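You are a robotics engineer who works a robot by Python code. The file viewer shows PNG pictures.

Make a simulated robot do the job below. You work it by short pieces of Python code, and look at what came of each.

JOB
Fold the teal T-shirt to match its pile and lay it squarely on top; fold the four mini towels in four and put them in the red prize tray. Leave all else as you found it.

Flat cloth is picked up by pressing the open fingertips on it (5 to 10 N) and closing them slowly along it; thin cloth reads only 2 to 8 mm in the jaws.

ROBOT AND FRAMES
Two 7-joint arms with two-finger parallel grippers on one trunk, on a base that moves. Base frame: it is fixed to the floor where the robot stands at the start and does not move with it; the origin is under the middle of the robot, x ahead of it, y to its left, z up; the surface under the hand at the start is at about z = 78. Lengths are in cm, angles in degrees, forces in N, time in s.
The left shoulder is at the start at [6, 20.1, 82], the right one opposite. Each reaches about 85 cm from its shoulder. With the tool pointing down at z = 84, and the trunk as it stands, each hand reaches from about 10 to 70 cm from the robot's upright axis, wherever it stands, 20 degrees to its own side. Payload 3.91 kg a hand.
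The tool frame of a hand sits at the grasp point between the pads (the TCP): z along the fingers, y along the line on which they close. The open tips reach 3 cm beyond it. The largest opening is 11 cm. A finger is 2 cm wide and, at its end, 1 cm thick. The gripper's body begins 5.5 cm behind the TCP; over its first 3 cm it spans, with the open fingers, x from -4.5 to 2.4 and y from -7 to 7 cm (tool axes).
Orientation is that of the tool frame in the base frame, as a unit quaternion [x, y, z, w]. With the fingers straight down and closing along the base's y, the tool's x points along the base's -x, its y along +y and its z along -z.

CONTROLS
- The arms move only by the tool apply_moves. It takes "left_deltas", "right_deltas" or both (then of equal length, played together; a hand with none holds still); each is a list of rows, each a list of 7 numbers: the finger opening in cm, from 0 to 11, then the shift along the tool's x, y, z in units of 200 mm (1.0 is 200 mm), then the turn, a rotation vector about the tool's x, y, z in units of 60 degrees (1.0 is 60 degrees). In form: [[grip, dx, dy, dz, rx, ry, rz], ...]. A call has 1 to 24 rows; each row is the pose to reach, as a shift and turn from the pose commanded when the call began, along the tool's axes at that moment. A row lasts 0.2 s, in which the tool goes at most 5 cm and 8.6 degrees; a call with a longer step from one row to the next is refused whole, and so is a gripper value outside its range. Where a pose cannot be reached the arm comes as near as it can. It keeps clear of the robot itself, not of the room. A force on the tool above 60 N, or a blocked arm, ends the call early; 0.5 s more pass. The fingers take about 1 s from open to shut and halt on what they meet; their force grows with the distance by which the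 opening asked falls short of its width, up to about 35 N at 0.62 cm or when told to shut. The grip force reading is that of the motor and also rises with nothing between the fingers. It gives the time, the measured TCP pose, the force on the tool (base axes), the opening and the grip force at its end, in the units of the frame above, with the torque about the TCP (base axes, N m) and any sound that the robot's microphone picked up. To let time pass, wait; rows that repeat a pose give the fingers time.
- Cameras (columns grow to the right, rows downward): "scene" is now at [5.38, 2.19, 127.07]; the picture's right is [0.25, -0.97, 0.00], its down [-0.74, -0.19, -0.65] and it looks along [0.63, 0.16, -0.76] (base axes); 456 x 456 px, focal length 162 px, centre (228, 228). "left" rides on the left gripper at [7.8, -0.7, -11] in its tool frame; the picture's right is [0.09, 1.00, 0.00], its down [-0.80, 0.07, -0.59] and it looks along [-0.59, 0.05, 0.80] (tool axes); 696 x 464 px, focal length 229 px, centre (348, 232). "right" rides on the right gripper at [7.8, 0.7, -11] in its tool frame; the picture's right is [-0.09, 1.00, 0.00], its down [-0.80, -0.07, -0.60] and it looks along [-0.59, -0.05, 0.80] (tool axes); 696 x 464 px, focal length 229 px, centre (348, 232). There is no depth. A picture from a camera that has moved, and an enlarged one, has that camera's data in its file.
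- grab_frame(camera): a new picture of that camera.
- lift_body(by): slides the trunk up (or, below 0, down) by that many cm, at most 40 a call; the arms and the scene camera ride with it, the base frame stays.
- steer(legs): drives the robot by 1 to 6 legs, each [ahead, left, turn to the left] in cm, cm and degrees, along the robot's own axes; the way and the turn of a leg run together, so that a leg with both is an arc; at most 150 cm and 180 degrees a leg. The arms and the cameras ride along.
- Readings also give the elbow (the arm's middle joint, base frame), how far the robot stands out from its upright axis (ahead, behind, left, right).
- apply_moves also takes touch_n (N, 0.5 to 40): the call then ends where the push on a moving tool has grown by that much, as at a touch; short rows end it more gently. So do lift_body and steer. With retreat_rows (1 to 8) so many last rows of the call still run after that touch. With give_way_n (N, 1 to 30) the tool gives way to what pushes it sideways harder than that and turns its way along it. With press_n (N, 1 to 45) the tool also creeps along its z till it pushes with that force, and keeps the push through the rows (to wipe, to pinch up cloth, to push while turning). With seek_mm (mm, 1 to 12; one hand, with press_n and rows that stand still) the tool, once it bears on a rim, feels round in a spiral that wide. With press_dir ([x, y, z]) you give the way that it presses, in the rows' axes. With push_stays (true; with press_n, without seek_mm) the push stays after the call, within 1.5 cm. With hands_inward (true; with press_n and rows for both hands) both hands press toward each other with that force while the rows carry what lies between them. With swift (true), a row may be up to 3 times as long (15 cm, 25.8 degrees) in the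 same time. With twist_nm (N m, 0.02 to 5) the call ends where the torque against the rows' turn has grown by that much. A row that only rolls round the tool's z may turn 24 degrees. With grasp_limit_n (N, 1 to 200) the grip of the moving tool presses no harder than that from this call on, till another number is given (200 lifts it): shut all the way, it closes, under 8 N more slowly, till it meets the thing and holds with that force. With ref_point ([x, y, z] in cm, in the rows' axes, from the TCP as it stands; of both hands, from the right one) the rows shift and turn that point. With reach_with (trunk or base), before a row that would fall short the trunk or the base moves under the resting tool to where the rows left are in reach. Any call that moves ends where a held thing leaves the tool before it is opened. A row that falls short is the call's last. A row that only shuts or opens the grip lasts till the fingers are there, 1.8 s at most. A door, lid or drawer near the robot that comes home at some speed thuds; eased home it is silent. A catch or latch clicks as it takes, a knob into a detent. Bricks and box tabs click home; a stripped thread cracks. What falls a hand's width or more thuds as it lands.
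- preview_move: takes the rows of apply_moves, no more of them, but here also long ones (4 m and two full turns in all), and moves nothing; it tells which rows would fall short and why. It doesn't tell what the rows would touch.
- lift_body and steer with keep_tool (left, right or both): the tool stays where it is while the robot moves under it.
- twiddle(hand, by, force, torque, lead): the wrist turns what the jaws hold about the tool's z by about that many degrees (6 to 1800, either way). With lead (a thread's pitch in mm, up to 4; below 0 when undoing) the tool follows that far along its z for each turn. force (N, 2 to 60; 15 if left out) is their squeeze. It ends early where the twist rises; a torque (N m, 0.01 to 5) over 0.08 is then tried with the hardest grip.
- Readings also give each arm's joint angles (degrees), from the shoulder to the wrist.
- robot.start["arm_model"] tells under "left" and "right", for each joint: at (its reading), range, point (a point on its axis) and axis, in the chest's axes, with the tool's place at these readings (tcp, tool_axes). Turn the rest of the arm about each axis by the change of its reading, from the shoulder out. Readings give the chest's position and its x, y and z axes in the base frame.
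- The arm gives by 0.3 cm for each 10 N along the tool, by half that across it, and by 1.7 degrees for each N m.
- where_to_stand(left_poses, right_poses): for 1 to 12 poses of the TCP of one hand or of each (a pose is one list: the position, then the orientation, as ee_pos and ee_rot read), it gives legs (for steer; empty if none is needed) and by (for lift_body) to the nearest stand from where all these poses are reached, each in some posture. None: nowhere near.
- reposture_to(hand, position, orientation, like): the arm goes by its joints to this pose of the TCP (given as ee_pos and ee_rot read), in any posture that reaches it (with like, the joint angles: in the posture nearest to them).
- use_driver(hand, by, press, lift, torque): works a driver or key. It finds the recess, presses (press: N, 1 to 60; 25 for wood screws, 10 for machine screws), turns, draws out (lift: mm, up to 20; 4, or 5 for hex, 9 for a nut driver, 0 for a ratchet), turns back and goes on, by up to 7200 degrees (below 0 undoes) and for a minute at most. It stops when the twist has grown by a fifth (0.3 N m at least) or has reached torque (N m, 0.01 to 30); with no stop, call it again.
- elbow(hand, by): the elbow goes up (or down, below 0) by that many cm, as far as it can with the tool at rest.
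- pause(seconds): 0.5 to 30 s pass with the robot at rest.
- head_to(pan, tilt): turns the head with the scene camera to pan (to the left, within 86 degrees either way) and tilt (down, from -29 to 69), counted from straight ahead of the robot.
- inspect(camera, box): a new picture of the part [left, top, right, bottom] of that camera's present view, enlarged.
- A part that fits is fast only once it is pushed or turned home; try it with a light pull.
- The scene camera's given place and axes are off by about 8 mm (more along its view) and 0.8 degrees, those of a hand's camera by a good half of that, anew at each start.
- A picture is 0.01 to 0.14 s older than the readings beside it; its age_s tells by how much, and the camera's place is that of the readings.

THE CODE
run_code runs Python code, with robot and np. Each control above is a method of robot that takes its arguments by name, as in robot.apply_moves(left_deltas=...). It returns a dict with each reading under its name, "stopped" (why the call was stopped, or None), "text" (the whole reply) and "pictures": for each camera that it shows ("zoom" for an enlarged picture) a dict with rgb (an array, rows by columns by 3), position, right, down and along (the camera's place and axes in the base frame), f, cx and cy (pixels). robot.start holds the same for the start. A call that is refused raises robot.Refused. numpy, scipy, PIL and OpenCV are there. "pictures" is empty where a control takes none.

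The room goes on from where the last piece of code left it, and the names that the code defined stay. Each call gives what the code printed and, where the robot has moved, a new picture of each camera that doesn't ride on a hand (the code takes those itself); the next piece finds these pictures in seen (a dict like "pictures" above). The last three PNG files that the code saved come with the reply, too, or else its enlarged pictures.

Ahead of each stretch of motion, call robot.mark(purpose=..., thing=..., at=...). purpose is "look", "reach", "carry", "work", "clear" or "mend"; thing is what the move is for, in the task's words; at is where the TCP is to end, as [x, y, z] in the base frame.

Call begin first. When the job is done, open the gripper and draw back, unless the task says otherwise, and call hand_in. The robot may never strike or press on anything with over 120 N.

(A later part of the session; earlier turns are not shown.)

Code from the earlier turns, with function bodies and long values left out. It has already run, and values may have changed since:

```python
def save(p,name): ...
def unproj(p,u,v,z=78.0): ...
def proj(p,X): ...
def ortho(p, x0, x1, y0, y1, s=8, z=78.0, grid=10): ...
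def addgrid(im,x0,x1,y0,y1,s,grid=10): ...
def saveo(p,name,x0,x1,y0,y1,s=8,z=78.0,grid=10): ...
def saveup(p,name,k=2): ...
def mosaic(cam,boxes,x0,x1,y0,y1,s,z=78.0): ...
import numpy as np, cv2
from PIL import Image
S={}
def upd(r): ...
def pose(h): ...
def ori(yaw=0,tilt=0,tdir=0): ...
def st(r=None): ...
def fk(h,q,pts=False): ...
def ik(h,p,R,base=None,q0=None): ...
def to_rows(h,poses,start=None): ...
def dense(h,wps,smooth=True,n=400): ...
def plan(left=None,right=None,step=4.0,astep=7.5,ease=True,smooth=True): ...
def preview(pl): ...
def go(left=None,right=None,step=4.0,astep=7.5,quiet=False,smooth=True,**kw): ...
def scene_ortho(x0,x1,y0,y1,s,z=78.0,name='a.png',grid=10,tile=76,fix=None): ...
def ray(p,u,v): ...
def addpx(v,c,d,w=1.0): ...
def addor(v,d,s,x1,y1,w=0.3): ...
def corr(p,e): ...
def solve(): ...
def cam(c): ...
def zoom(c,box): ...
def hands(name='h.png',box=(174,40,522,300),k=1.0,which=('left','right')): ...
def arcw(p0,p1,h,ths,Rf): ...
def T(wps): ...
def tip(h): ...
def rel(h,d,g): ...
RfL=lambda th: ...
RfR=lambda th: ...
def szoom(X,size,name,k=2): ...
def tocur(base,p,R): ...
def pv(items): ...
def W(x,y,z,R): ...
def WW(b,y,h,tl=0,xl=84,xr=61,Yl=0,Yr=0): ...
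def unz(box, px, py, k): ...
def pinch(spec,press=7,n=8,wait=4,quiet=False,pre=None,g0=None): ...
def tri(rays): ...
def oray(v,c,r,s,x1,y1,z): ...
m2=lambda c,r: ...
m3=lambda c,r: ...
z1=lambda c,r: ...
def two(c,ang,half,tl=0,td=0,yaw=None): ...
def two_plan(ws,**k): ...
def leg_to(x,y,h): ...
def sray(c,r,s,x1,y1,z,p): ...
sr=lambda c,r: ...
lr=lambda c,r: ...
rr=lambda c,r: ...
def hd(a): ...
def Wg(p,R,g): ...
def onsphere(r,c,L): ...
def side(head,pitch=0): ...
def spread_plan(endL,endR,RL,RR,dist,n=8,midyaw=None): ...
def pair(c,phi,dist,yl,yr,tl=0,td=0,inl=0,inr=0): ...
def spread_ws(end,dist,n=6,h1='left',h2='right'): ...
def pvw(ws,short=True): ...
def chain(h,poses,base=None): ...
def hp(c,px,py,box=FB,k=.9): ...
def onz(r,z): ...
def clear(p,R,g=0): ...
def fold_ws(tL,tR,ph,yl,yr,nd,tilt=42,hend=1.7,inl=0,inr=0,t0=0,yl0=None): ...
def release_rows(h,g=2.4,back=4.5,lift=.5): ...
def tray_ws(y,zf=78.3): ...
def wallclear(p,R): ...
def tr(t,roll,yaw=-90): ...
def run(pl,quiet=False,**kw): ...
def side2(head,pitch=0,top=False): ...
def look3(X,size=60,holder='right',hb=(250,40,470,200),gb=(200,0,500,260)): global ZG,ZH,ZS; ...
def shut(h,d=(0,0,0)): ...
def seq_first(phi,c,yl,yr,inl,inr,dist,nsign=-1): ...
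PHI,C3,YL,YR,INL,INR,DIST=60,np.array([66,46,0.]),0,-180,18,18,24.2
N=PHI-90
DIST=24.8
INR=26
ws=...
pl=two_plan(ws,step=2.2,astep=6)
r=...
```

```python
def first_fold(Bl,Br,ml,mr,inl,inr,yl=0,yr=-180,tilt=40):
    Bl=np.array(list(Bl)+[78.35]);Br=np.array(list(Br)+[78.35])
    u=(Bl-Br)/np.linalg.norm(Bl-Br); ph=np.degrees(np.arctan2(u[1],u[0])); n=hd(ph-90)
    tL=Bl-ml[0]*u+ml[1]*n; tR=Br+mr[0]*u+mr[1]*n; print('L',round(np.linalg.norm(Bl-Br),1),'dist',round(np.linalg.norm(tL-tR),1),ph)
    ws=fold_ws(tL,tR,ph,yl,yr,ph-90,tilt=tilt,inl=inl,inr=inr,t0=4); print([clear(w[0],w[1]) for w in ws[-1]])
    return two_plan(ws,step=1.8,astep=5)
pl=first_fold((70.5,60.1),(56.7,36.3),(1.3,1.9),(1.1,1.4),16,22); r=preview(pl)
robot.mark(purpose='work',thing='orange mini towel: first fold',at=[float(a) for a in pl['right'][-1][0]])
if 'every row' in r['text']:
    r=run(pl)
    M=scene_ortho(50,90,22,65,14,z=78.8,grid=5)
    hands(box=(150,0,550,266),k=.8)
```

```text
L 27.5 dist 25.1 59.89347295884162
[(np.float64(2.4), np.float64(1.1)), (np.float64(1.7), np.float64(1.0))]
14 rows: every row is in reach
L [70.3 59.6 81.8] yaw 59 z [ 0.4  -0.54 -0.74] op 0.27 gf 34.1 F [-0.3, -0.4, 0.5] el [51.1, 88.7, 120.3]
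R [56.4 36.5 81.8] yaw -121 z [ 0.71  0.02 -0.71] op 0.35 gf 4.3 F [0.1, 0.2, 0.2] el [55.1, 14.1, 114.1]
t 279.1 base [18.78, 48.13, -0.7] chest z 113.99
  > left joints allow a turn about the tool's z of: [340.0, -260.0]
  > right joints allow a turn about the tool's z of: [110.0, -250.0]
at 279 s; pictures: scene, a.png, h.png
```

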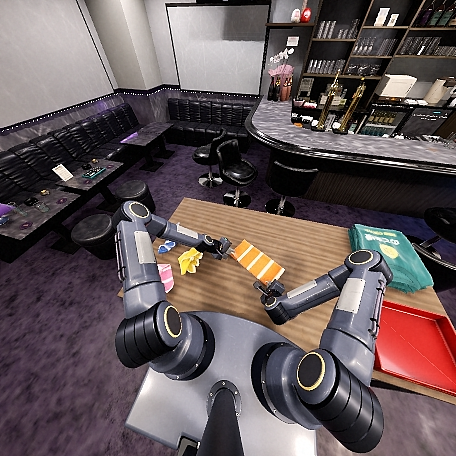

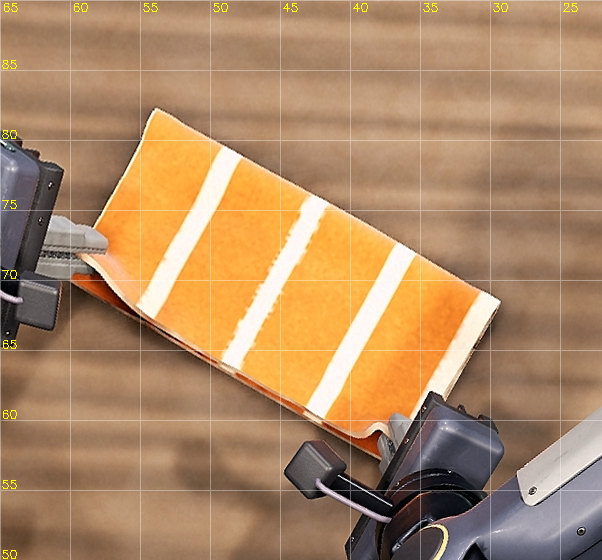

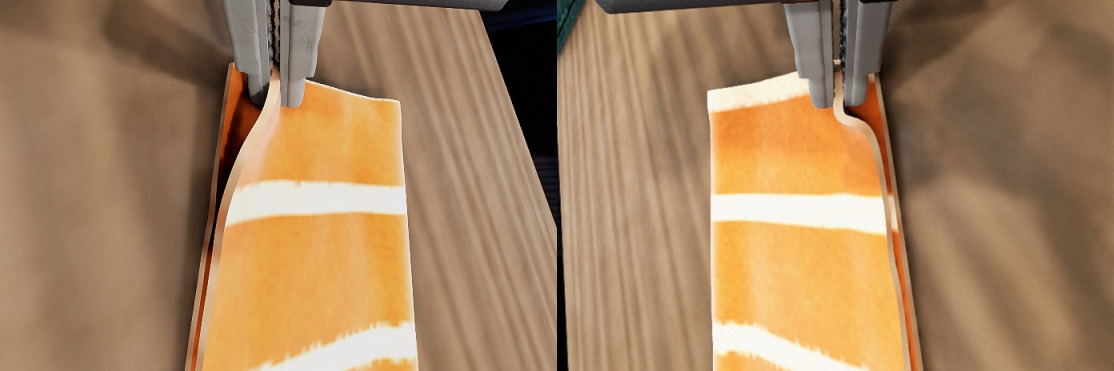

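```python
robot.mark(purpose='clear',thing='orange mini towel',at=[52.5,36.5,85.5])
r=run({h:release_rows(h,g=2.2,back=4,lift=.6) for h in('left','right')},quiet=True)
print(S['left_joint angles'],S['right_joint angles'])
def mid_pair(c,ph2,h,lean=14,sp=10.2,t=0,td=0,g=6):
    a,b=pair([c[0],c[1],78+h],ph2,sp,-180,0,t,td,lean,lean); return a[:2]+(g,),b[:2]+(g,)
CM=np.array([69.45,44.9]); PH2=150
for lean in(14,20):
    a,b=mid_pair(CM,PH2,7,lean)
    pl=plan(left=[Wg([64,56,89],ori(15,15,-30),4),a],right=[Wg([66,33,90],ori(-165,20,110),4),b]); preview(pl)
    print([q.round().astype(int).tolist() for q,e,P in chain('right',[(p,R) for p,R,g in pl['right']])][-1])
M=scene_ortho(50,90,22,65,14,z=78.8,grid=5)
```

```text
L [69.  61.5 82.7] yaw 59 z [ 0.4  -0.54 -0.74] op 2.18 gf 0.1 F [0.1, 0.0, 0.2] el [49.4, 90.3, 121.1]
R [55.3 36.4 82.5] yaw -121 z [ 0.71  0.02 -0.71] op 2.26 gf 0.0 F [0.2, 0.4, 0.0] el [55.1, 14.2, 114.1]
t 280.6 base [18.78, 48.13, -0.7] chest z 113.99
  > right hand out of reach, approached as far as the arm can: row 5 (row 5: the arm would meet the robot's body; short by 1.2 cm and 0.0 degrees)
  > left joints allow a turn about the tool's z of: [330.0, -260.0]
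  > right joints allow a turn about the tool's z of: [100.0, -240.0]
Traceback (most recent call last):
  File "code98", line 3, in <module>
    r=run({h:release_rows(h,g=2.2,back=4,lift=.6) for h in('left','right')},quiet=True)
  File "code83", line 7, in run
    if 'out of reach' in r['text']: st(r); raise RuntimeError('fell short')
                                           ^^^^^^^^^^^^^^^^^^^^^^^^^^^^^^^^
RuntimeError: fell short
at 281 s; pictures: scene
```

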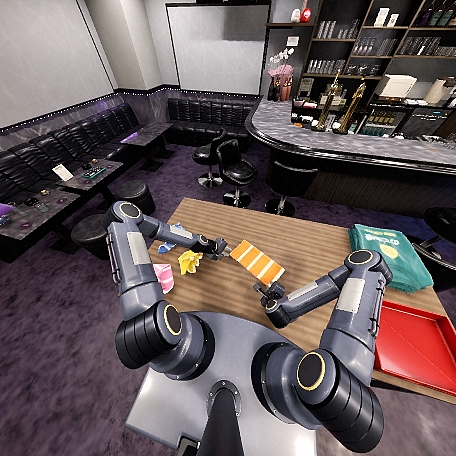

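```python
print(S['left_joint angles'],S['right_joint angles'])
hands(box=(150,0,550,266),k=.8)
def mid_pair(c,ph2,h,lean=14,sp=10.2,t=0,td=0,g=6):
    a,b=pair([c[0],c[1],78+h],ph2,sp,-180,0,t,td,lean,lean); return a[:2]+(g,),b[:2]+(g,)
CM=np.array([69.45,44.9]); PH2=150
tl_,tr_=tip('left'),tip('right'); print(tl_,tr_)
for lean in(14,20):
    a,b=mid_pair(CM,PH2,7,lean)
    pl=plan(left=[Wg(tl_+[-.8,1.2,3],ori(55,30,-53),2.4),Wg([66,56,89],ori(15,18,-30),4),a],right=[Wg(tr_+[-1.2,0,3],ori(-123,30,0),2.4),Wg([66,33,90],ori(-165,12,110),4),b]); preview(pl)
    print([q.round().astype(int).tolist() for q,e,P in chain('right',[(p,R) for p,R,g in pl['right']])][::4])
```

```text
[36.9, 65.0, 27.1, 105.1, 0.3, -2.4, 20.9] [22.5, 81.9, 20.5, 135.4, 11.5, -85.8, 69.4]
[70.15634899 59.88564159 80.50156617] [57.38965463 36.5136133  80.33829188]
18 rows: every row is in reach
[[22, 81, 24, 137, 17, -84, 69], [28, 64, 45, 133, 60, -63, 60], [38, 61, 57, 111, 100, -63, 37], [31, 67, 56, 89, 114, -72, 44], [15, 79, 50, 66, 117, -77, 68]]
18 rows: every row is in reach
[[22, 81, 24, 137, 17, -84, 69], [28, 64, 45, 133, 61, -63, 60], [38, 61, 58, 110, 101, -63, 36], [31, 68, 56, 87, 116, -74, 43], [15, 81, 51, 60, 121, -82, 63]]
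at 281 s; pictures: scene, h.png
```

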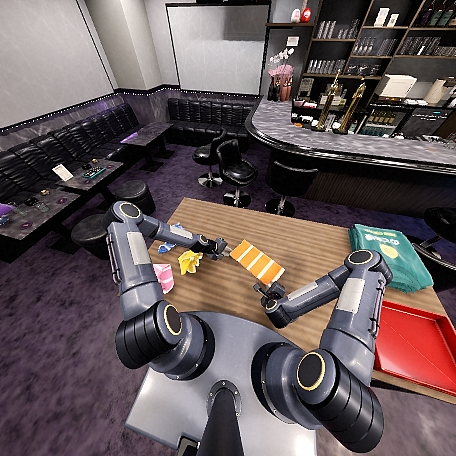

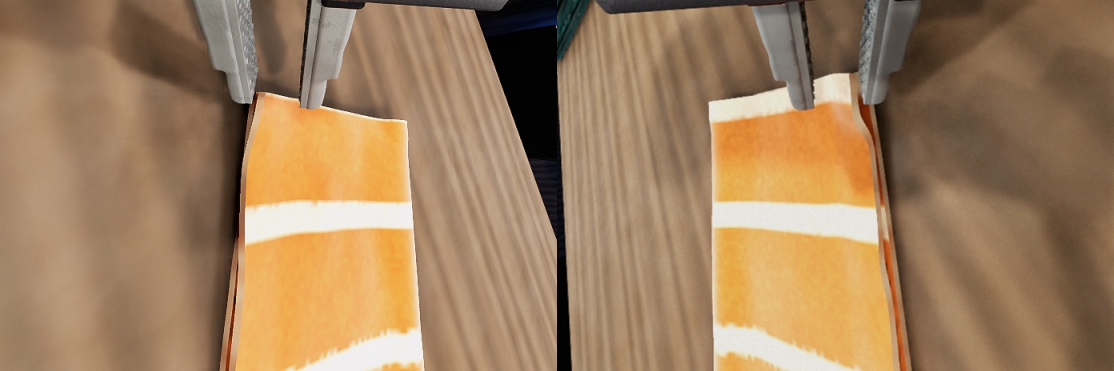

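```python
TRAY=dict(x0=36.5,x1=61.6,y0=-34.9,y1=-4.6,top=83.2)
_gp=np.array([[x,y,-5.5] for x in np.linspace(-4.5,2.6,8) for y in np.linspace(-7.3,7.3,30)]+[[x,y,z] for x in(-4.5,2.6) for y in(-7.3,7.3) for z in np.linspace(-5.5,-13,12)]+[[7.8+a,b,-11+c] for a in(-2,0,2.5) for b in(-2.8,0,2.8) for c in(-2.5,0,2.5)])
def trayclear(p,R,g=1.0):
    fp=[[x,s*(g/2+w),z] for x in(-1,1) for s in(-1,1) for z,w in zip(np.linspace(3,-5.5,18),np.linspace(.8,2.2,18))]
    P=R.apply(np.vstack([_gp,fp]))+p; t=TRAY
    inner=(P[:,0]>t['x0']+.3)&(P[:,0]<t['x1']-.3)&(P[:,1]>t['y0']+.3)&(P[:,1]<t['y1']-.3)
    outer=(P[:,0]>t['x0']-1.5)&(P[:,0]<t['x1']+1.5)&(P[:,1]>t['y0']-1.5)&(P[:,1]<t['y1']+1.5)
    m=outer&~inner
    return float(round(P[m,2].min()-t['top'],1)) if m.any() else 99
def tray_pair(x,y,h,t,lean=14,sp=10.2,g=0): return mid_pair([x,y],90,h,lean,sp,t,0,g)
BT=[3,-14,0]
path=[(54,19,8),(53.5,13,14),(51.5,9.3,22),(48.7,5.5,28),(46.5,2.3,32)]
for y in(-27,-12.4): print([[trayclear(*w[:2]) for w in tray_pair(x,y,h,t)] for x,h,t in path])
cur=list(S['robot x, y, heading'])
a,b=mid_pair(CM,PH2,7,14)
items=[(cur,Wg([66,56,89],ori(15,18,-30),4),Wg([66,33,90],ori(-165,12,110),4)),(cur,a,b),(cur,)+mid_pair(CM,PH2,.6),(cur,)+mid_pair(CM,PH2,16),(cur,)+mid_pair([69,41],120,19),(cur,)+mid_pair([69,36],90,19)]+[(BT,)+tray_pair(x,-27,h,t) for x,h,t in path]
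pv(items)
```

```text
[[99, 19.5], [99, 13.1], [99, 8.7], [7.5, 3.8], [-0.3, -0.1]]
[[19.0, 99], [12.7, 99], [8.4, 99], [3.8, 7.5], [-0.1, -0.3]]
every row is in reach
at 281 s; pictures: scene
```

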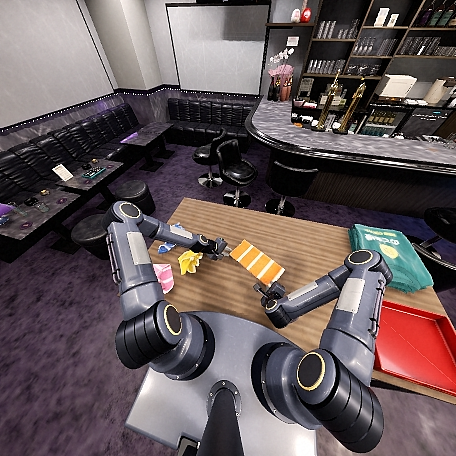

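```python
robot.mark(purpose='reach',thing='orange mini towel, middle of the strip',at=[74.5,42,84])
a,b=mid_pair(CM,PH2,5,14)
pl=plan(left=[Wg(tl_+[-.8,1.2,3],ori(55,30,-53),2.4),Wg([66,56,88],ori(15,18,-30),4),a],right=[Wg(tr_+[-1.2,0,3],ori(-123,30,0),2.4),Wg([66,33,88.5],ori(-165,12,110),4),b]); r=preview(pl)
if 'every row' in r['text']: r=run(pl)
print(S['left_joint angles'],S['right_joint angles'])
def horth(x0,x1,y0,y1,z,s=16,grid=2,name='b.png',box=(100,0,596,330)):
    ims=[addgrid(ortho(zoom(h,box),x0,x1,y0,y1,s,z),x0,x1,y0,y1,s,grid) for h in('left','right')]
    Image.fromarray(np.hstack(ims)).save(name)
horth(52,86,26,64,78.8)
```

```text
18 rows: every row is in reach
L [64.4 47.8 86. ] yaw -30 z [ 0.21 -0.12 -0.97] op 5.87 gf 0.0 F [0.0, 0.1, 0.2] el [49.5, 57.6, 134.5]
R [74.4 42.  86.1] yaw 150 z [-0.2   0.12 -0.97] op 5.86 gf 0.0 F [0.1, 0.4, 0.2] el [56.9, 19.7, 117.3]
t 285.5 base [18.78, 48.13, -0.7] chest z 114.13
  > left joints allow a turn about the tool's z of: [230.0, -240.0]
  > right joints allow a turn about the tool's z of: [110.0, -240.0]
[-34.2, 62.8, -16.0, 103.3, -16.6, 10.1, 12.0] [11.3, 80.3, 43.2, 61.8, 122.2, -73.5, 68.2]
at 286 s; pictures: scene, b.png
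```

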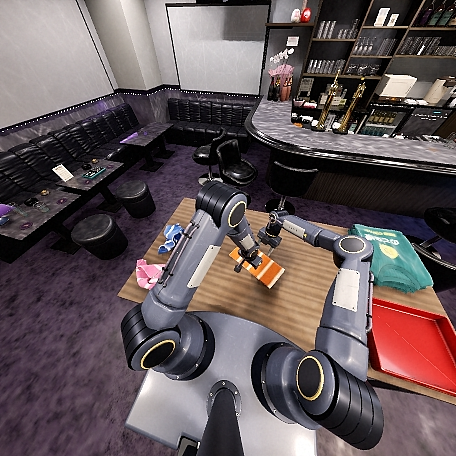

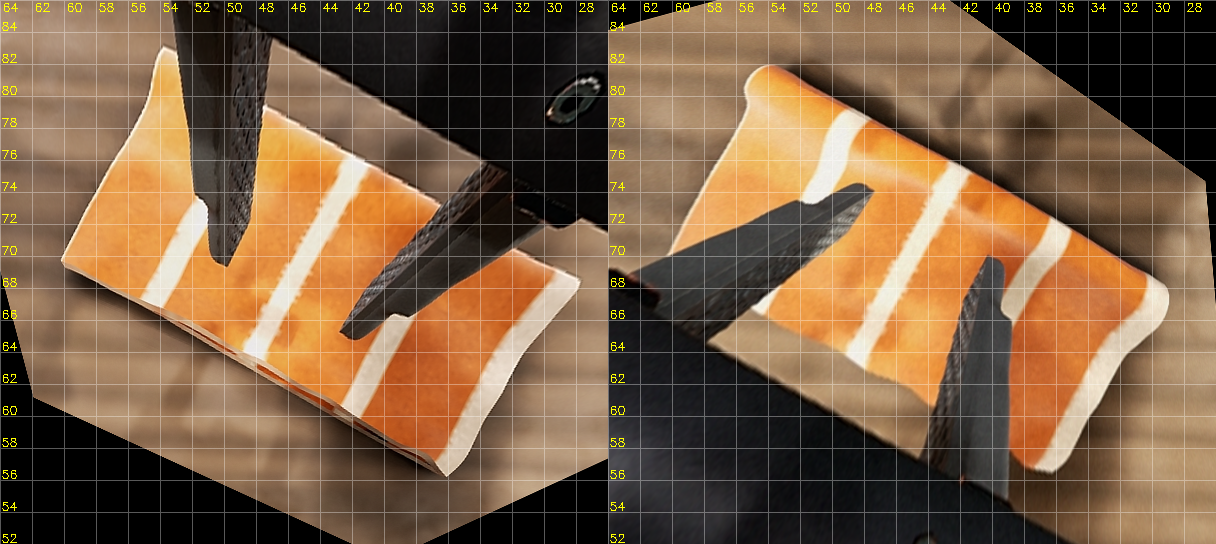

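```python
CM=np.array([69.15,44.95])
a,b=mid_pair(CM,PH2,1.8,14,sp=10.4)
r=go(left=[a],right=[b],step=2,quiet=True)
robot.mark(purpose='work',thing='orange mini towel: second fold',at=[74.3,42,97])
r=pinch({'left':[0,0,0],'right':[0,0,0]},press=8,wait=6,n=9); print(tip('left'),tip('right'))
hands('a.png',box=(150,0,550,266),k=.8)
SP=float(np.linalg.norm(tip('left')-tip('right'))); print(SP)
pl=two_plan([mid_pair(CM,PH2,h,14,SP,g=0) for h in(6,)],step=1.6); r=run(pl)
hands('b.png',box=(150,0,550,266),k=.8)
```

```text
STOPPED: stopped in row 13 (left hand): the held thing left the tool; the commanded pose is now the measured one
L [64.4 47.7 81.8] yaw -30 z [ 0.22 -0.12 -0.97] op 1.25 gf 8.6 F [0.5, -0.3, 3.1] el [51.1, 56.0, 131.2]
R [74.1 42.2 81.8] yaw 150 z [-0.21  0.12 -0.97] op 1.54 gf 0.9 F [-0.5, 0.5, 3.6] el [57.3, 20.6, 114.6]
t 292.4 base [18.78, 48.13, -0.7] chest z 114.12
  > left joints allow a turn about the tool's z of: [240.0, -240.0]
  > right joints allow a turn about the tool's z of: [110.0, -240.0]
  > stopped in row 13 (left hand): the held thing left the tool; the commanded pose is now the measured one
[65.08650147 47.30928849 78.94403909] [73.50152908 42.58633924 78.88046787]
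9.650024899815207
L [64.3 47.7 86.8] yaw -30 z [ 0.21 -0.12 -0.97] op 0.94 gf 33.1 F [0.7, -0.7, -0.1] el [49.0, 57.8, 135.1]
R [73.9 42.1 86.8] yaw 150 z [-0.21  0.12 -0.97] op 0.9 gf 34.9 F [-0.9, 0.8, -0.3] el [56.8, 19.5, 117.9]
t 294.1 base [18.78, 48.13, -0.7] chest z 114.13
  > left joints allow a turn about the tool's z of: [230.0, -230.0]
  > right joints allow a turn about the tool's z of: [120.0, -240.0]
at 294 s; pictures: scene, a.png, b.png
```

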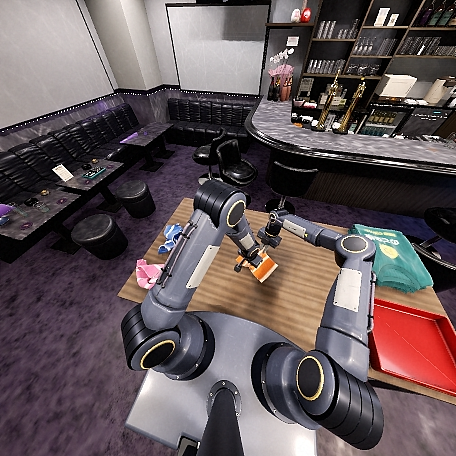

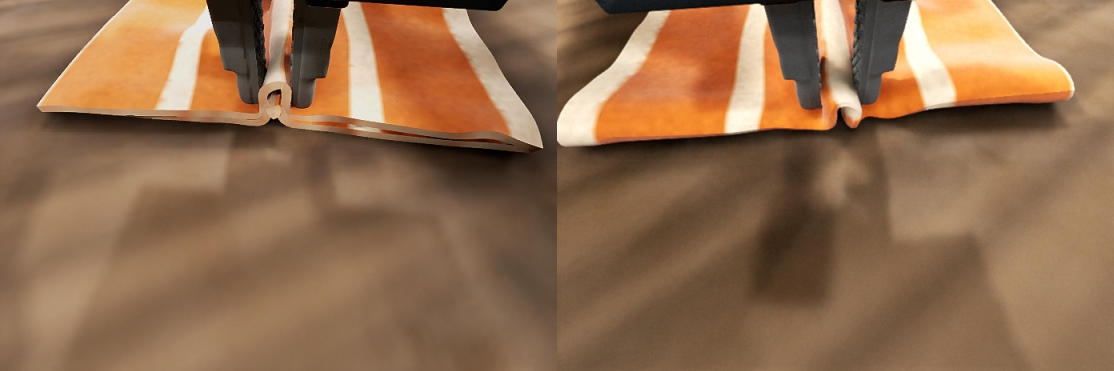

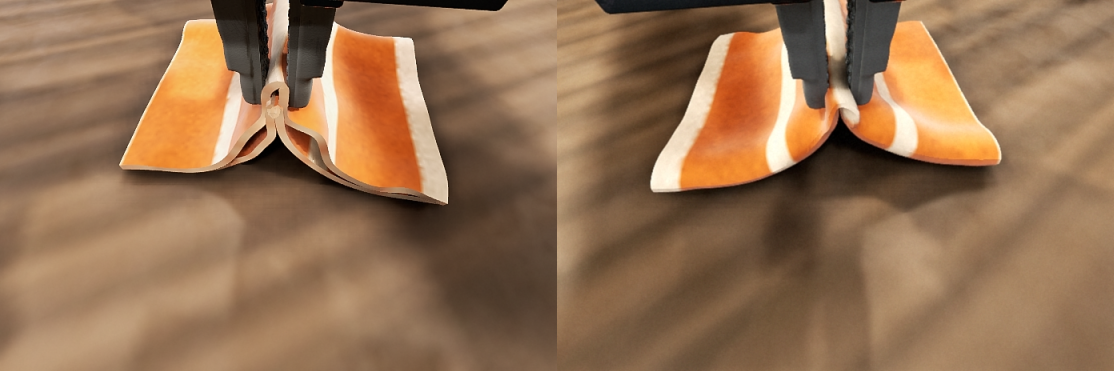

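```python
robot.mark(purpose='carry',thing='orange mini towel, into the red prize tray',at=[45,-32,83.5])
pl=two_plan([mid_pair(CM,PH2,13,14,SP,g=0),mid_pair([69.5,41],125,18,14,SP,g=0),mid_pair([69.6,35],90-.7,19,14,SP,8,0,g=0)],step=2.5,astep=6); r=preview(pl)
if 'every row' in r['text']:
    r=run(pl)
    r=upd(robot.steer(legs=[leg_to(*BT)])); st(r); print(tip('left'),tip('right'))
    hands('b.png',box=(100,0,596,330),k=.8)
    z=szoom([52,-22,86],90,'c.png',1.3)
```

```text
15 rows: every row is in reach
L [69.3 40.6 99.9] yaw -91 z [ 0.13 -0.24 -0.96] op 0.91 gf 32.3 F [-0.4, -0.4, 0.1] el [49.8, 65.9, 136.7]
R [69.2 29.4 99.9] yaw 89 z [ 0.14  0.24 -0.96] op 0.86 gf 34.9 F [-0.1, 0.9, -0.4] el [43.5, 7.9, 133.3]
t 298.3 base [18.78, 48.13, -0.7] chest z 114.14
  > left joints allow a turn about the tool's z of: [150.0, -270.0]
  > right joints allow a turn about the tool's z of: [70.0, -310.0]
L [ 53.8 -20.8  99.8] yaw -90 z [ 0.13 -0.24 -0.96] op 0.91 gf 32.6 F [0.0, -0.7, 0.0] el [34.1, 4.4, 136.7]
R [ 53.7 -31.9  99.9] yaw 90 z [ 0.14  0.24 -0.96] op 0.86 gf 35.1 F [0.1, 0.9, -0.3] el [28.1, -53.6, 133.3]
t 302.2 base [2.81, -13.28, -0.1] chest z 114.14
[ 54.19536182 -21.46919342  96.94444116] [ 54.11431256 -31.19284333  96.97659378]
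at 303 s; pictures: scene, b.png, c.png
```

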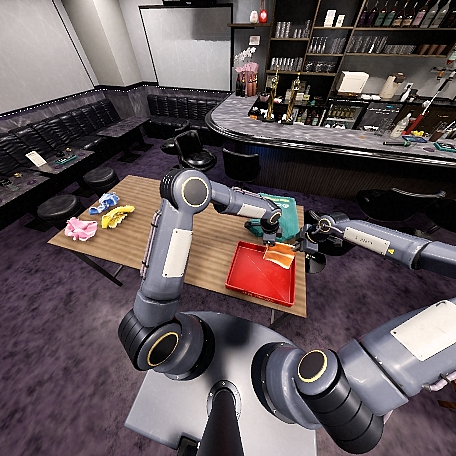

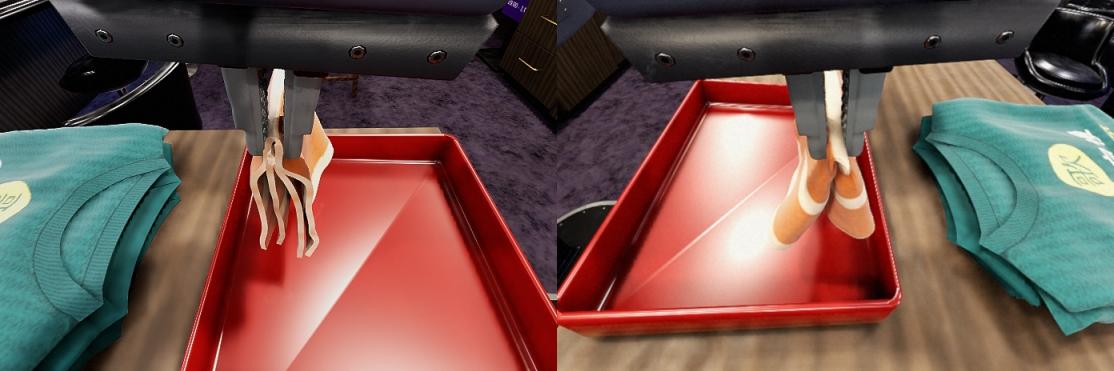

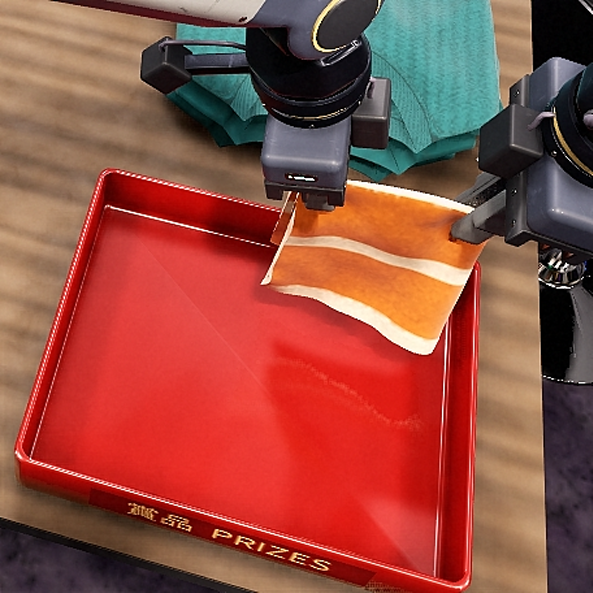

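```python
M=scene_ortho(32,68,-40,0,16,z=78.4,grid=2)
YT=-27.0
path=[(53.3,16,28),(52.3,13.4,45)]
print([[trayclear(*w[:2]) for w in tray_pair(x,YT,h,t,sp=SP)] for x,h,t in path+[(50,10.6,45),(47.6,7.2,40),(46.2,4.5,31),(45.5,2.7,23)]])
pl=two_plan([tray_pair(x,YT,h,t,sp=SP) for x,h,t in path],step=1.6,astep=5); r=preview(pl)
if 'every row' in r['text']:
    r=run(pl)
    hands('b.png',box=(100,0,596,330),k=.8)
```

```text
[[99, 14.3], [13.4, 8.6], [8.4, 5.8], [3.5, 3.3], [2.1, 2.3], [1.7, 1.9]]
9 rows: every row is in reach
L [ 50.2 -21.4  93.5] yaw -90 z [ 0.68 -0.24 -0.69] op 0.86 gf 31.0 F [0.1, -0.1, -0.2] el [16.2, -21.7, 131.1]
R [ 50.2 -32.5  93.5] yaw 90 z [ 0.69  0.24 -0.69] op 0.85 gf 35.3 F [-0.5, 0.3, 0.0] el [23.0, -64.2, 116.3]
t 305.8 base [2.8, -13.28, -0.0] chest z 114.39
  > left joints allow a turn about the tool's z of: [50.0, -360.0]
  > right joints allow a turn about the tool's z of: [50.0, -360.0]
at 306 s; pictures: scene, a.png, b.png
```

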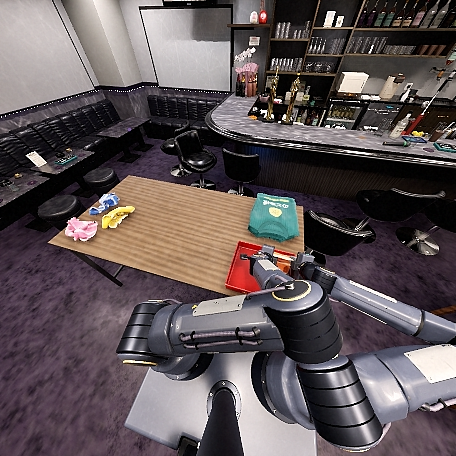

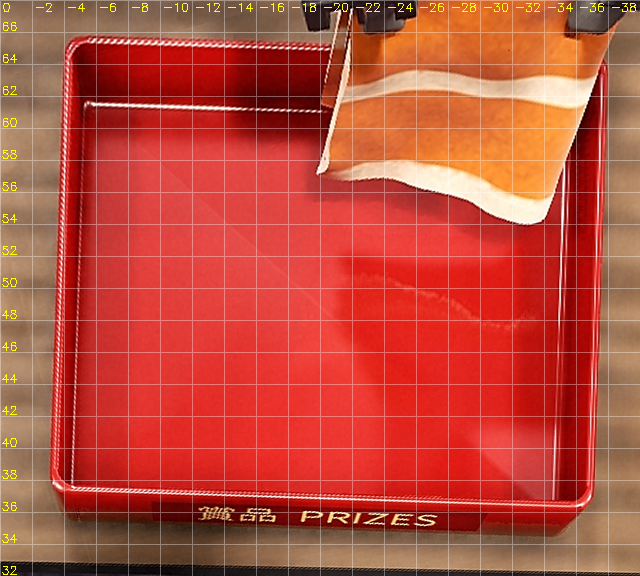

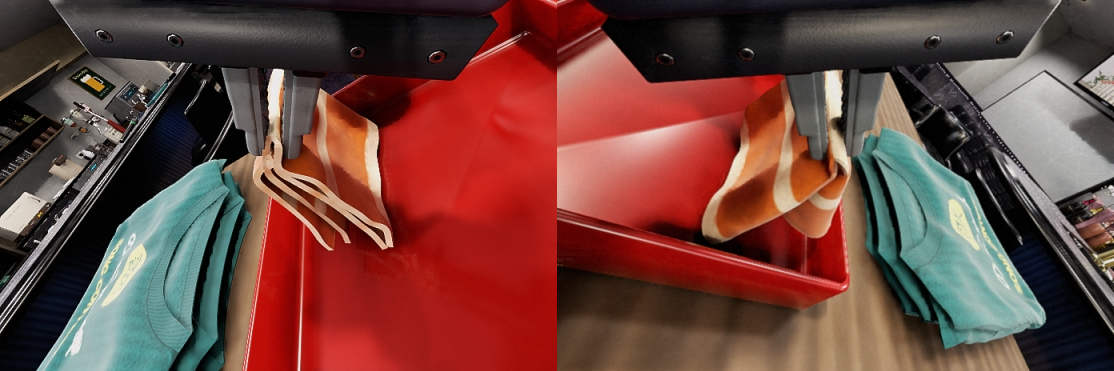

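```python
path=[(50,12,45),(47.5,9.8,43),(45.6,6.8,36),(44.8,4.4,29),(44.5,2.7,22)]
print([[trayclear(*w[:2]) for w in tray_pair(x,YT,h,t,sp=SP)] for x,h,t in path])
pl=two_plan([tray_pair(x,YT,h,t,sp=SP) for x,h,t in path],step=1.3,astep=4); r=preview(pl)
if 'every row' in r['text']:
    r=run(pl)
    hands('b.png',box=(100,0,596,330),k=.8)
    M=scene_ortho(36,64,-38,-14,20,z=79.8,grid=2)
```

```text
[[9.8, 7.2], [5.4, 5.4], [3.5, 3.7], [2.6, 2.8], [2.0, 2.2]]
12 rows: every row is in reach
L [ 43.4 -21.5  83.6] yaw -90 z [ 0.37 -0.24 -0.9 ] op 0.83 gf 29.7 F [-1.4, 0.9, 4.8] el [24.9, -17.6, 131.3]
R [ 43.4 -32.6  83.4] yaw 90 z [ 0.37  0.25 -0.9 ] op 0.83 gf 35.0 F [-0.7, 0.7, 1.3] el [20.1, -64.3, 105.8]
t 310.3 base [2.8, -13.28, -0.0] chest z 114.1
  > left joints allow a turn about the tool's z of: [90.0, -350.0]
  > right joints allow a turn about the tool's z of: [40.0, -360.0]
at 310 s; pictures: scene, b.png, a.png
```

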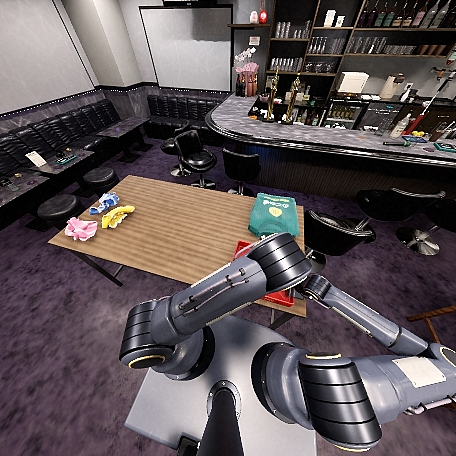

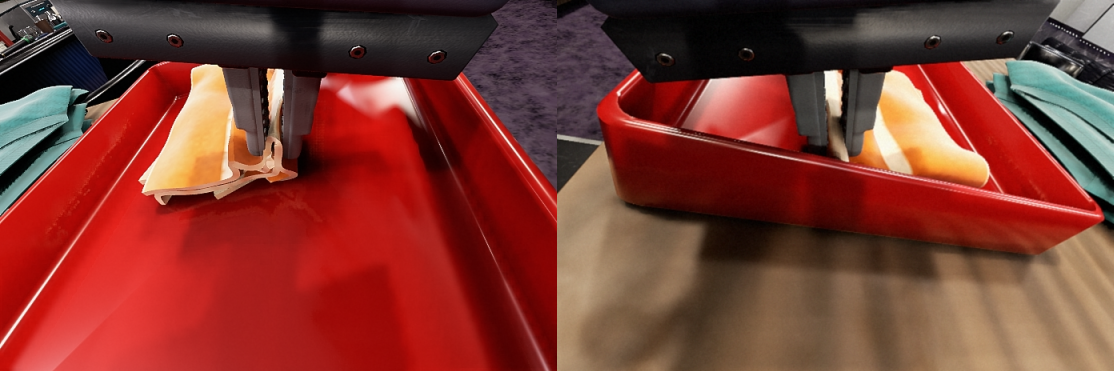

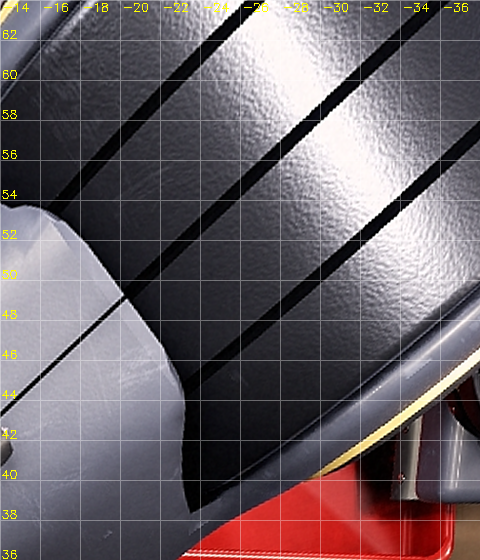

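```python
hands('b.png',box=(320,110,500,230),k=1.2,which=('left',))
Lc=cam('left'); print(tip('left'))
```

```text
[ 44.52947199 -22.23796708  80.85675007]
at 310 s; pictures: b.png
```

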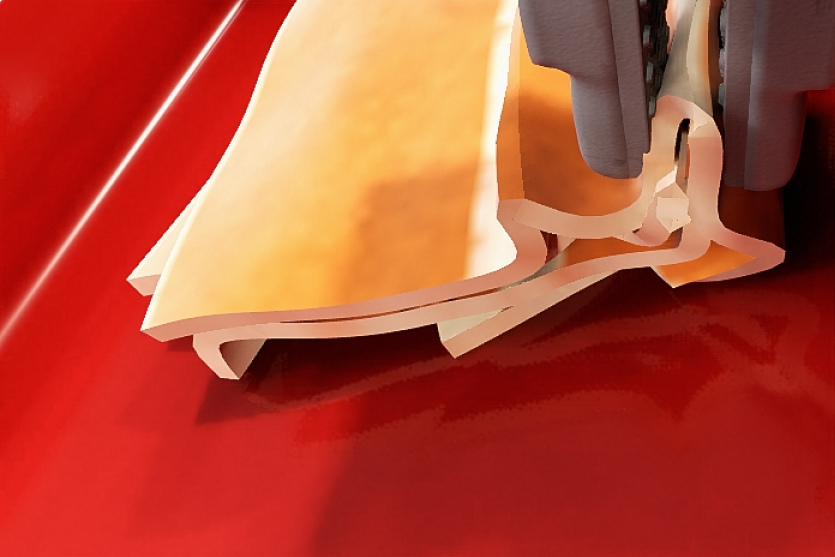

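```python
robot.mark(purpose='mend',thing='orange mini towel: lay it again with a longer draw',at=[43.5,-32,84])
path=[(45,7,24),(48,12.5,26),(54,14.6,28),(57.6,14,30)]
pl=two_plan([tray_pair(x,YT,h,t,sp=SP) for x,h,t in path],step=1.8,astep=4); r=preview(pl)
if 'every row' in r['text']:
    r=run(pl)
    hands('b.png',box=(200,40,500,240),k=.8)
```

```text
13 rows: every row is in reach
L [ 56.2 -21.4  94.3] yaw -90 z [ 0.48 -0.25 -0.84] op 0.83 gf 28.9 F [-0.2, -0.3, 0.2] el [30.69, -5.8, 136.8]
R [ 56.2 -32.5  94.4] yaw 90 z [ 0.48  0.24 -0.85] op 0.83 gf 35.3 F [-0.8, 0.9, -0.5] el [27.0, -61.89, 112.0]
t 313.4 base [2.8, -13.28, -0.0] chest z 114.2
  > left joints allow a turn about the tool's z of: [180.0, -300.0]
  > right joints allow a turn about the tool's z of: [50.0, -320.0]
at 314 s; pictures: scene, b.png
```

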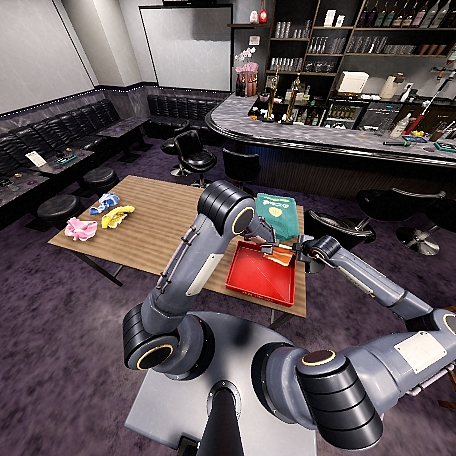

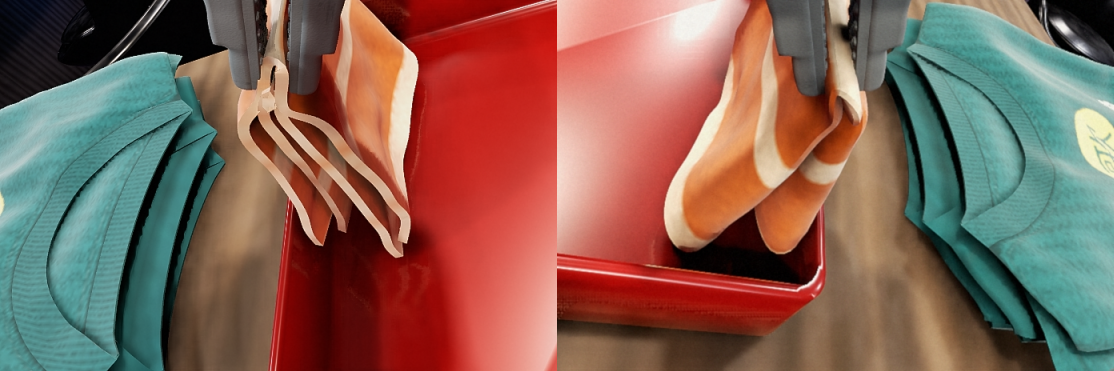

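```python
path=[(55,12.2,35),(52,10.4,38),(48.8,8,36),(46,5.5,31),(43.6,3.3,25)]
print([[trayclear(*w[:2]) for w in tray_pair(x,YT,h,t,sp=SP)] for x,h,t in path])
pl=two_plan([tray_pair(x,YT,h,t,sp=SP) for x,h,t in path],step=1.5,astep=4); r=preview(pl)
if 'every row' in r['text']:
    r=run(pl)
    hands('b.png',box=(300,90,520,237),k=1.1,which=('left',))
    hands('c.png',box=(150,60,450,260),k=.8,which=('right',))
```

```text
[[99, 9.3], [13.3, 6.9], [7.1, 4.9], [3.1, 3.3], [2.6, 2.8]]
13 rows: every row is in reach
L [ 42.4 -21.5  83.9] yaw -90 z [ 0.41 -0.24 -0.88] op 0.78 gf 27.5 F [0.2, -0.3, 0.1] el [21.5, -20.09, 130.4]
R [ 42.5 -32.5  83.9] yaw 90 z [ 0.42  0.24 -0.88] op 0.83 gf 35.0 F [0.2, 0.7, -0.2] el [18.7, -64.5, 105.0]
t 317.8 base [2.81, -13.28, -0.0] chest z 114.15
  > left joints allow a turn about the tool's z of: [60.0, -350.0]
  > right joints allow a turn about the tool's z of: [40.0, -360.0]
at 318 s; pictures: scene, b.png, c.png
```

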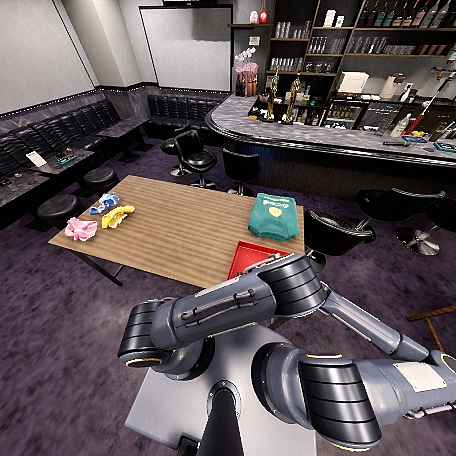

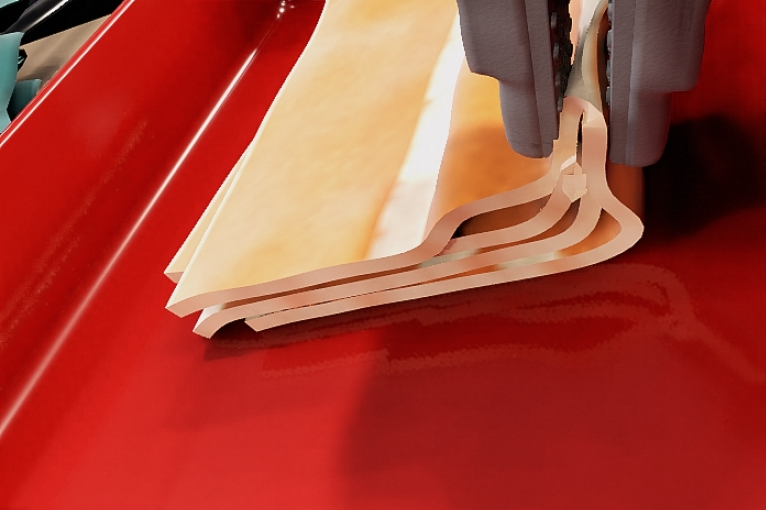

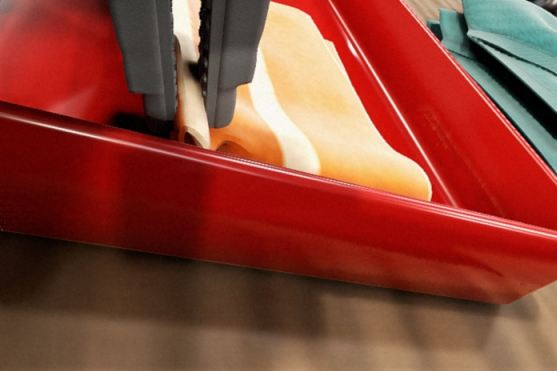

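```python
robot.mark(purpose='clear',thing='orange mini towel',at=[41,-33,95])
def tray_release(extra=()):
    out={}
    for h in('left','right'):
        p,R=pose(h); up=np.array([0,0,1.]); bk=np.array([-1,0,0.])
        out[h]=[(p+up*a+bk*b,R,g) for a,b,g in[(.1,.2,1.8),(.3,.5,2.6),(.4,.9,2.6),(.7,1.7,2.6),(1.2,2.6,2.6),(2.3,3.2,2.6),(4.5,3.3,2.6),(7.5,2.5,2.6),(10.5,1,2.6),(12,0,2.6)]]
    print([min(trayclear(w[0],w[1],w[2]) for w in v) for v in out.values()])
    return out
pl=tray_release(); r=preview(pl)
if 'every row' in r['text']:
    r=run(pl)
    hands('b.png',box=(200,40,500,240),k=.9)
```

```text
[1.8, 2.0]
10 rows: every row is in reach
L [ 42.4 -21.5  95.9] yaw -90 z [ 0.41 -0.24 -0.88] op 2.58 gf 0.1 F [-0.1, -0.1, 0.0] el [21.0, -9.4, 141.5]
R [ 42.5 -32.5  95.8] yaw 90 z [ 0.42  0.24 -0.88] op 2.62 gf 0.0 F [-0.2, 0.7, 0.0] el [20.1, -65.4, 113.9]
t 320.8 base [2.8, -13.28, -0.0] chest z 114.4
  > left joints allow a turn about the tool's z of: [220.0, -360.0]
  > right joints allow a turn about the tool's z of: [20.0, -360.0]
at 321 s; pictures: scene, b.png
```

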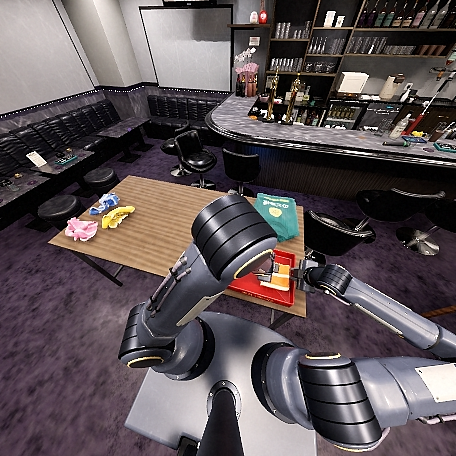

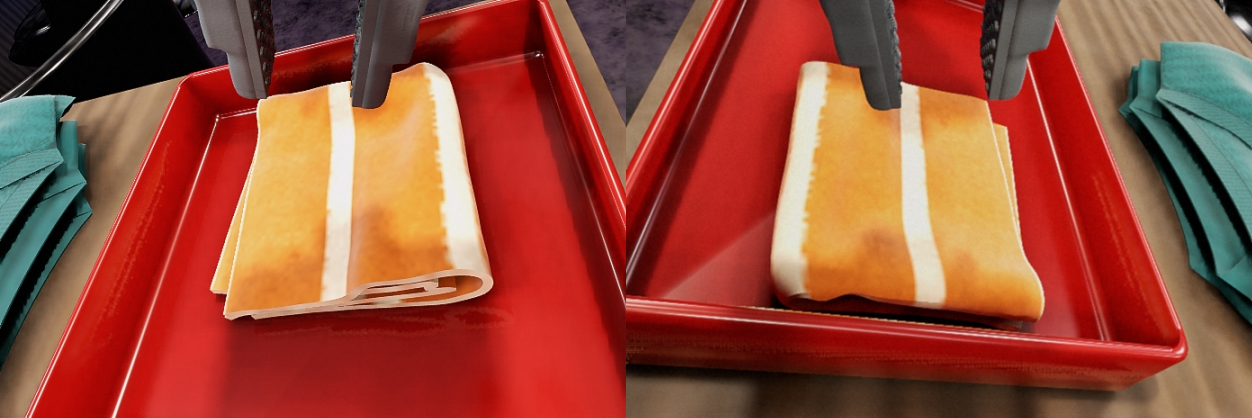

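```python
robot.mark(purpose='reach',thing='yellow mini towel',at=[58,42,96])
r=upd(robot.steer(legs=[leg_to(18,51,0)])); st(r); print(S['left_joint angles'],S['right_joint angles'])
M=scene_ortho(35,90,65,112,14,z=80,grid=5)
VT3={n:szoom(X,56,None) for n,X in dict(yellow=[64,83,80],blue=[73,98,80],pink=[48,97,80]).items()}
Image.fromarray(np.hstack([np.asarray(v['rgb']).astype(np.uint8) for v in VT3.values()])).save('b.png')
```

```text
L [58.  41.2 95.9] yaw -90 z [ 0.41 -0.24 -0.88] op 2.58 gf 0.0 F [-0.1, 0.0, 0.1] el [36.6, 53.4, 141.5]
R [58.  30.2 95.8] yaw 90 z [ 0.42  0.24 -0.88] op 2.62 gf 0.0 F [0.0, 0.2, -0.1] el [35.4, -2.5, 113.9]
t 324.5 base [18.37, 49.7, -0.2] chest z 114.4
[-63.9, 53.9, -27.6, 117.1, -40.0, -1.1, -7.9] [69.6, 72.0, 82.0, 134.5, 71.6, -66.1, 154.3]
at 325 s; pictures: scene, a.png, b.png
```

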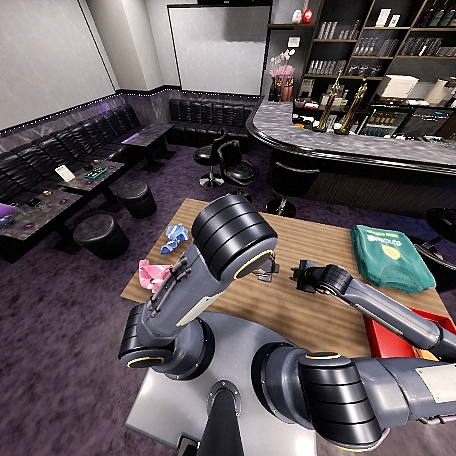

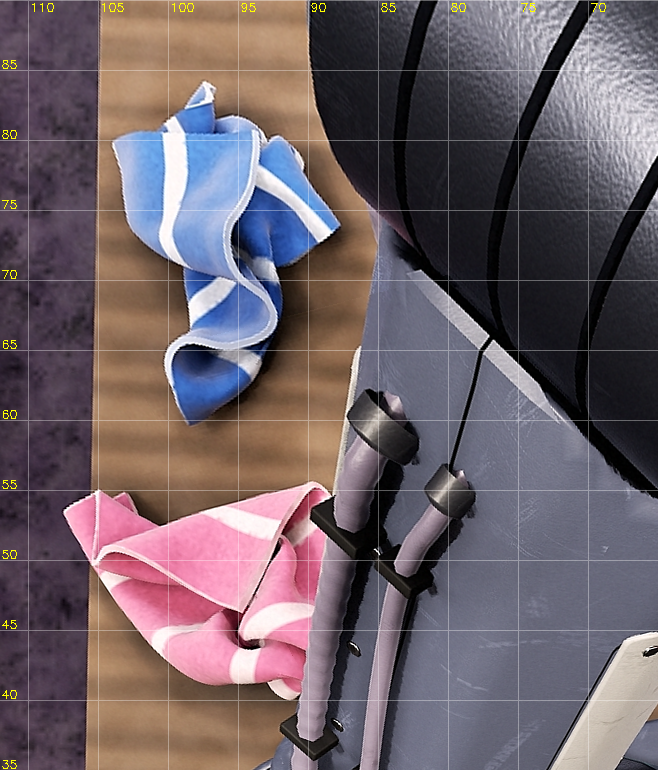

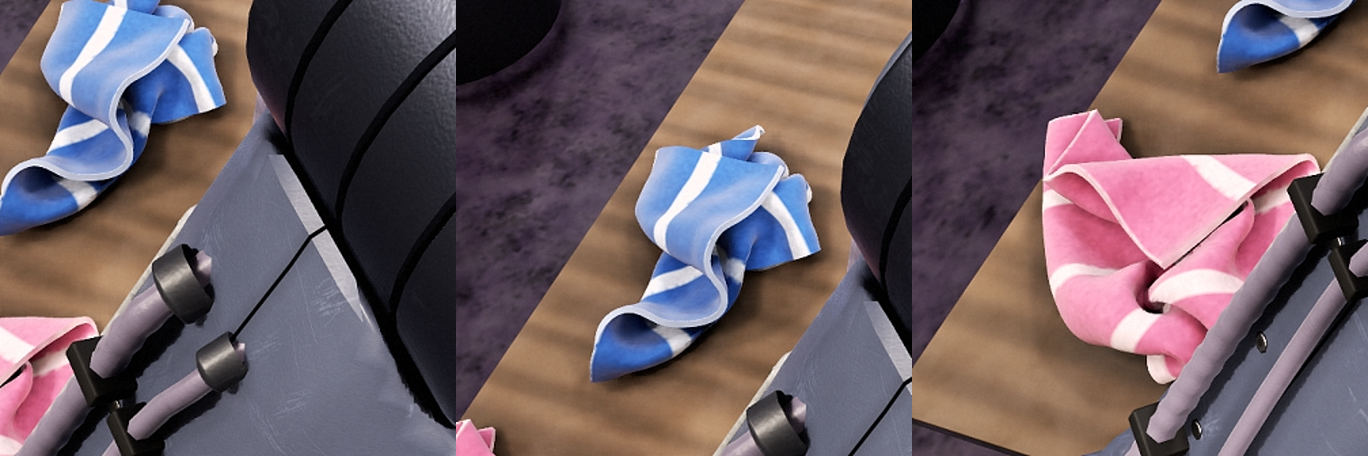

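```python
robot.mark(purpose='reach',thing='yellow mini towel, top corner',at=[74,79,90])
pl=plan(left=[Wg([66,60,94],ori(-75,10,0),3.5),Wg([73.5,78.5,90],ori(-55,10,215),3.5)],right=[Wg([62,25,97],ori(180,20,60),4),Wg([62,22,98],ori(-100,45,80),4.5)],astep=8); r=preview(pl)
if 'every row' in r['text']:
    r=run(pl); print(S['left_joint angles'],S['right_joint angles'])
    ZL=zoom('left',(200,30,500,230)); save(ZL,'a.png')
    ZS=szoom([68,80,81],56,'b.png',1.3)
```

```text
22 rows: every row is in reach
L [73.9 78.9 93. ] yaw -55 z [-0.14 -0.1  -0.99] op 3.47 gf 0.0 F [-0.1, 0.0, 0.3] el [51.3, 81.6, 131.6]
R [ 61.7  20.  100.2] yaw -100 z [ 0.12  0.7  -0.71] op 4.43 gf 0.0 F [0.0, 0.7, -0.2] el [30.6, -2.3, 104.6]
t 329.9 base [18.37, 49.7, -0.2] chest z 114.42
  > left joints allow a turn about the tool's z of: [130.0, -270.0]
  > right joints allow a turn about the tool's z of: [260.0, -120.0]
[11.7, 53.2, -1.3, 70.5, -16.2, 62.0, -57.4] [79.0, 87.3, 103.2, 100.0, 114.8, -86.4, -58.3]
at 330 s; pictures: scene, a.png, b.png
```

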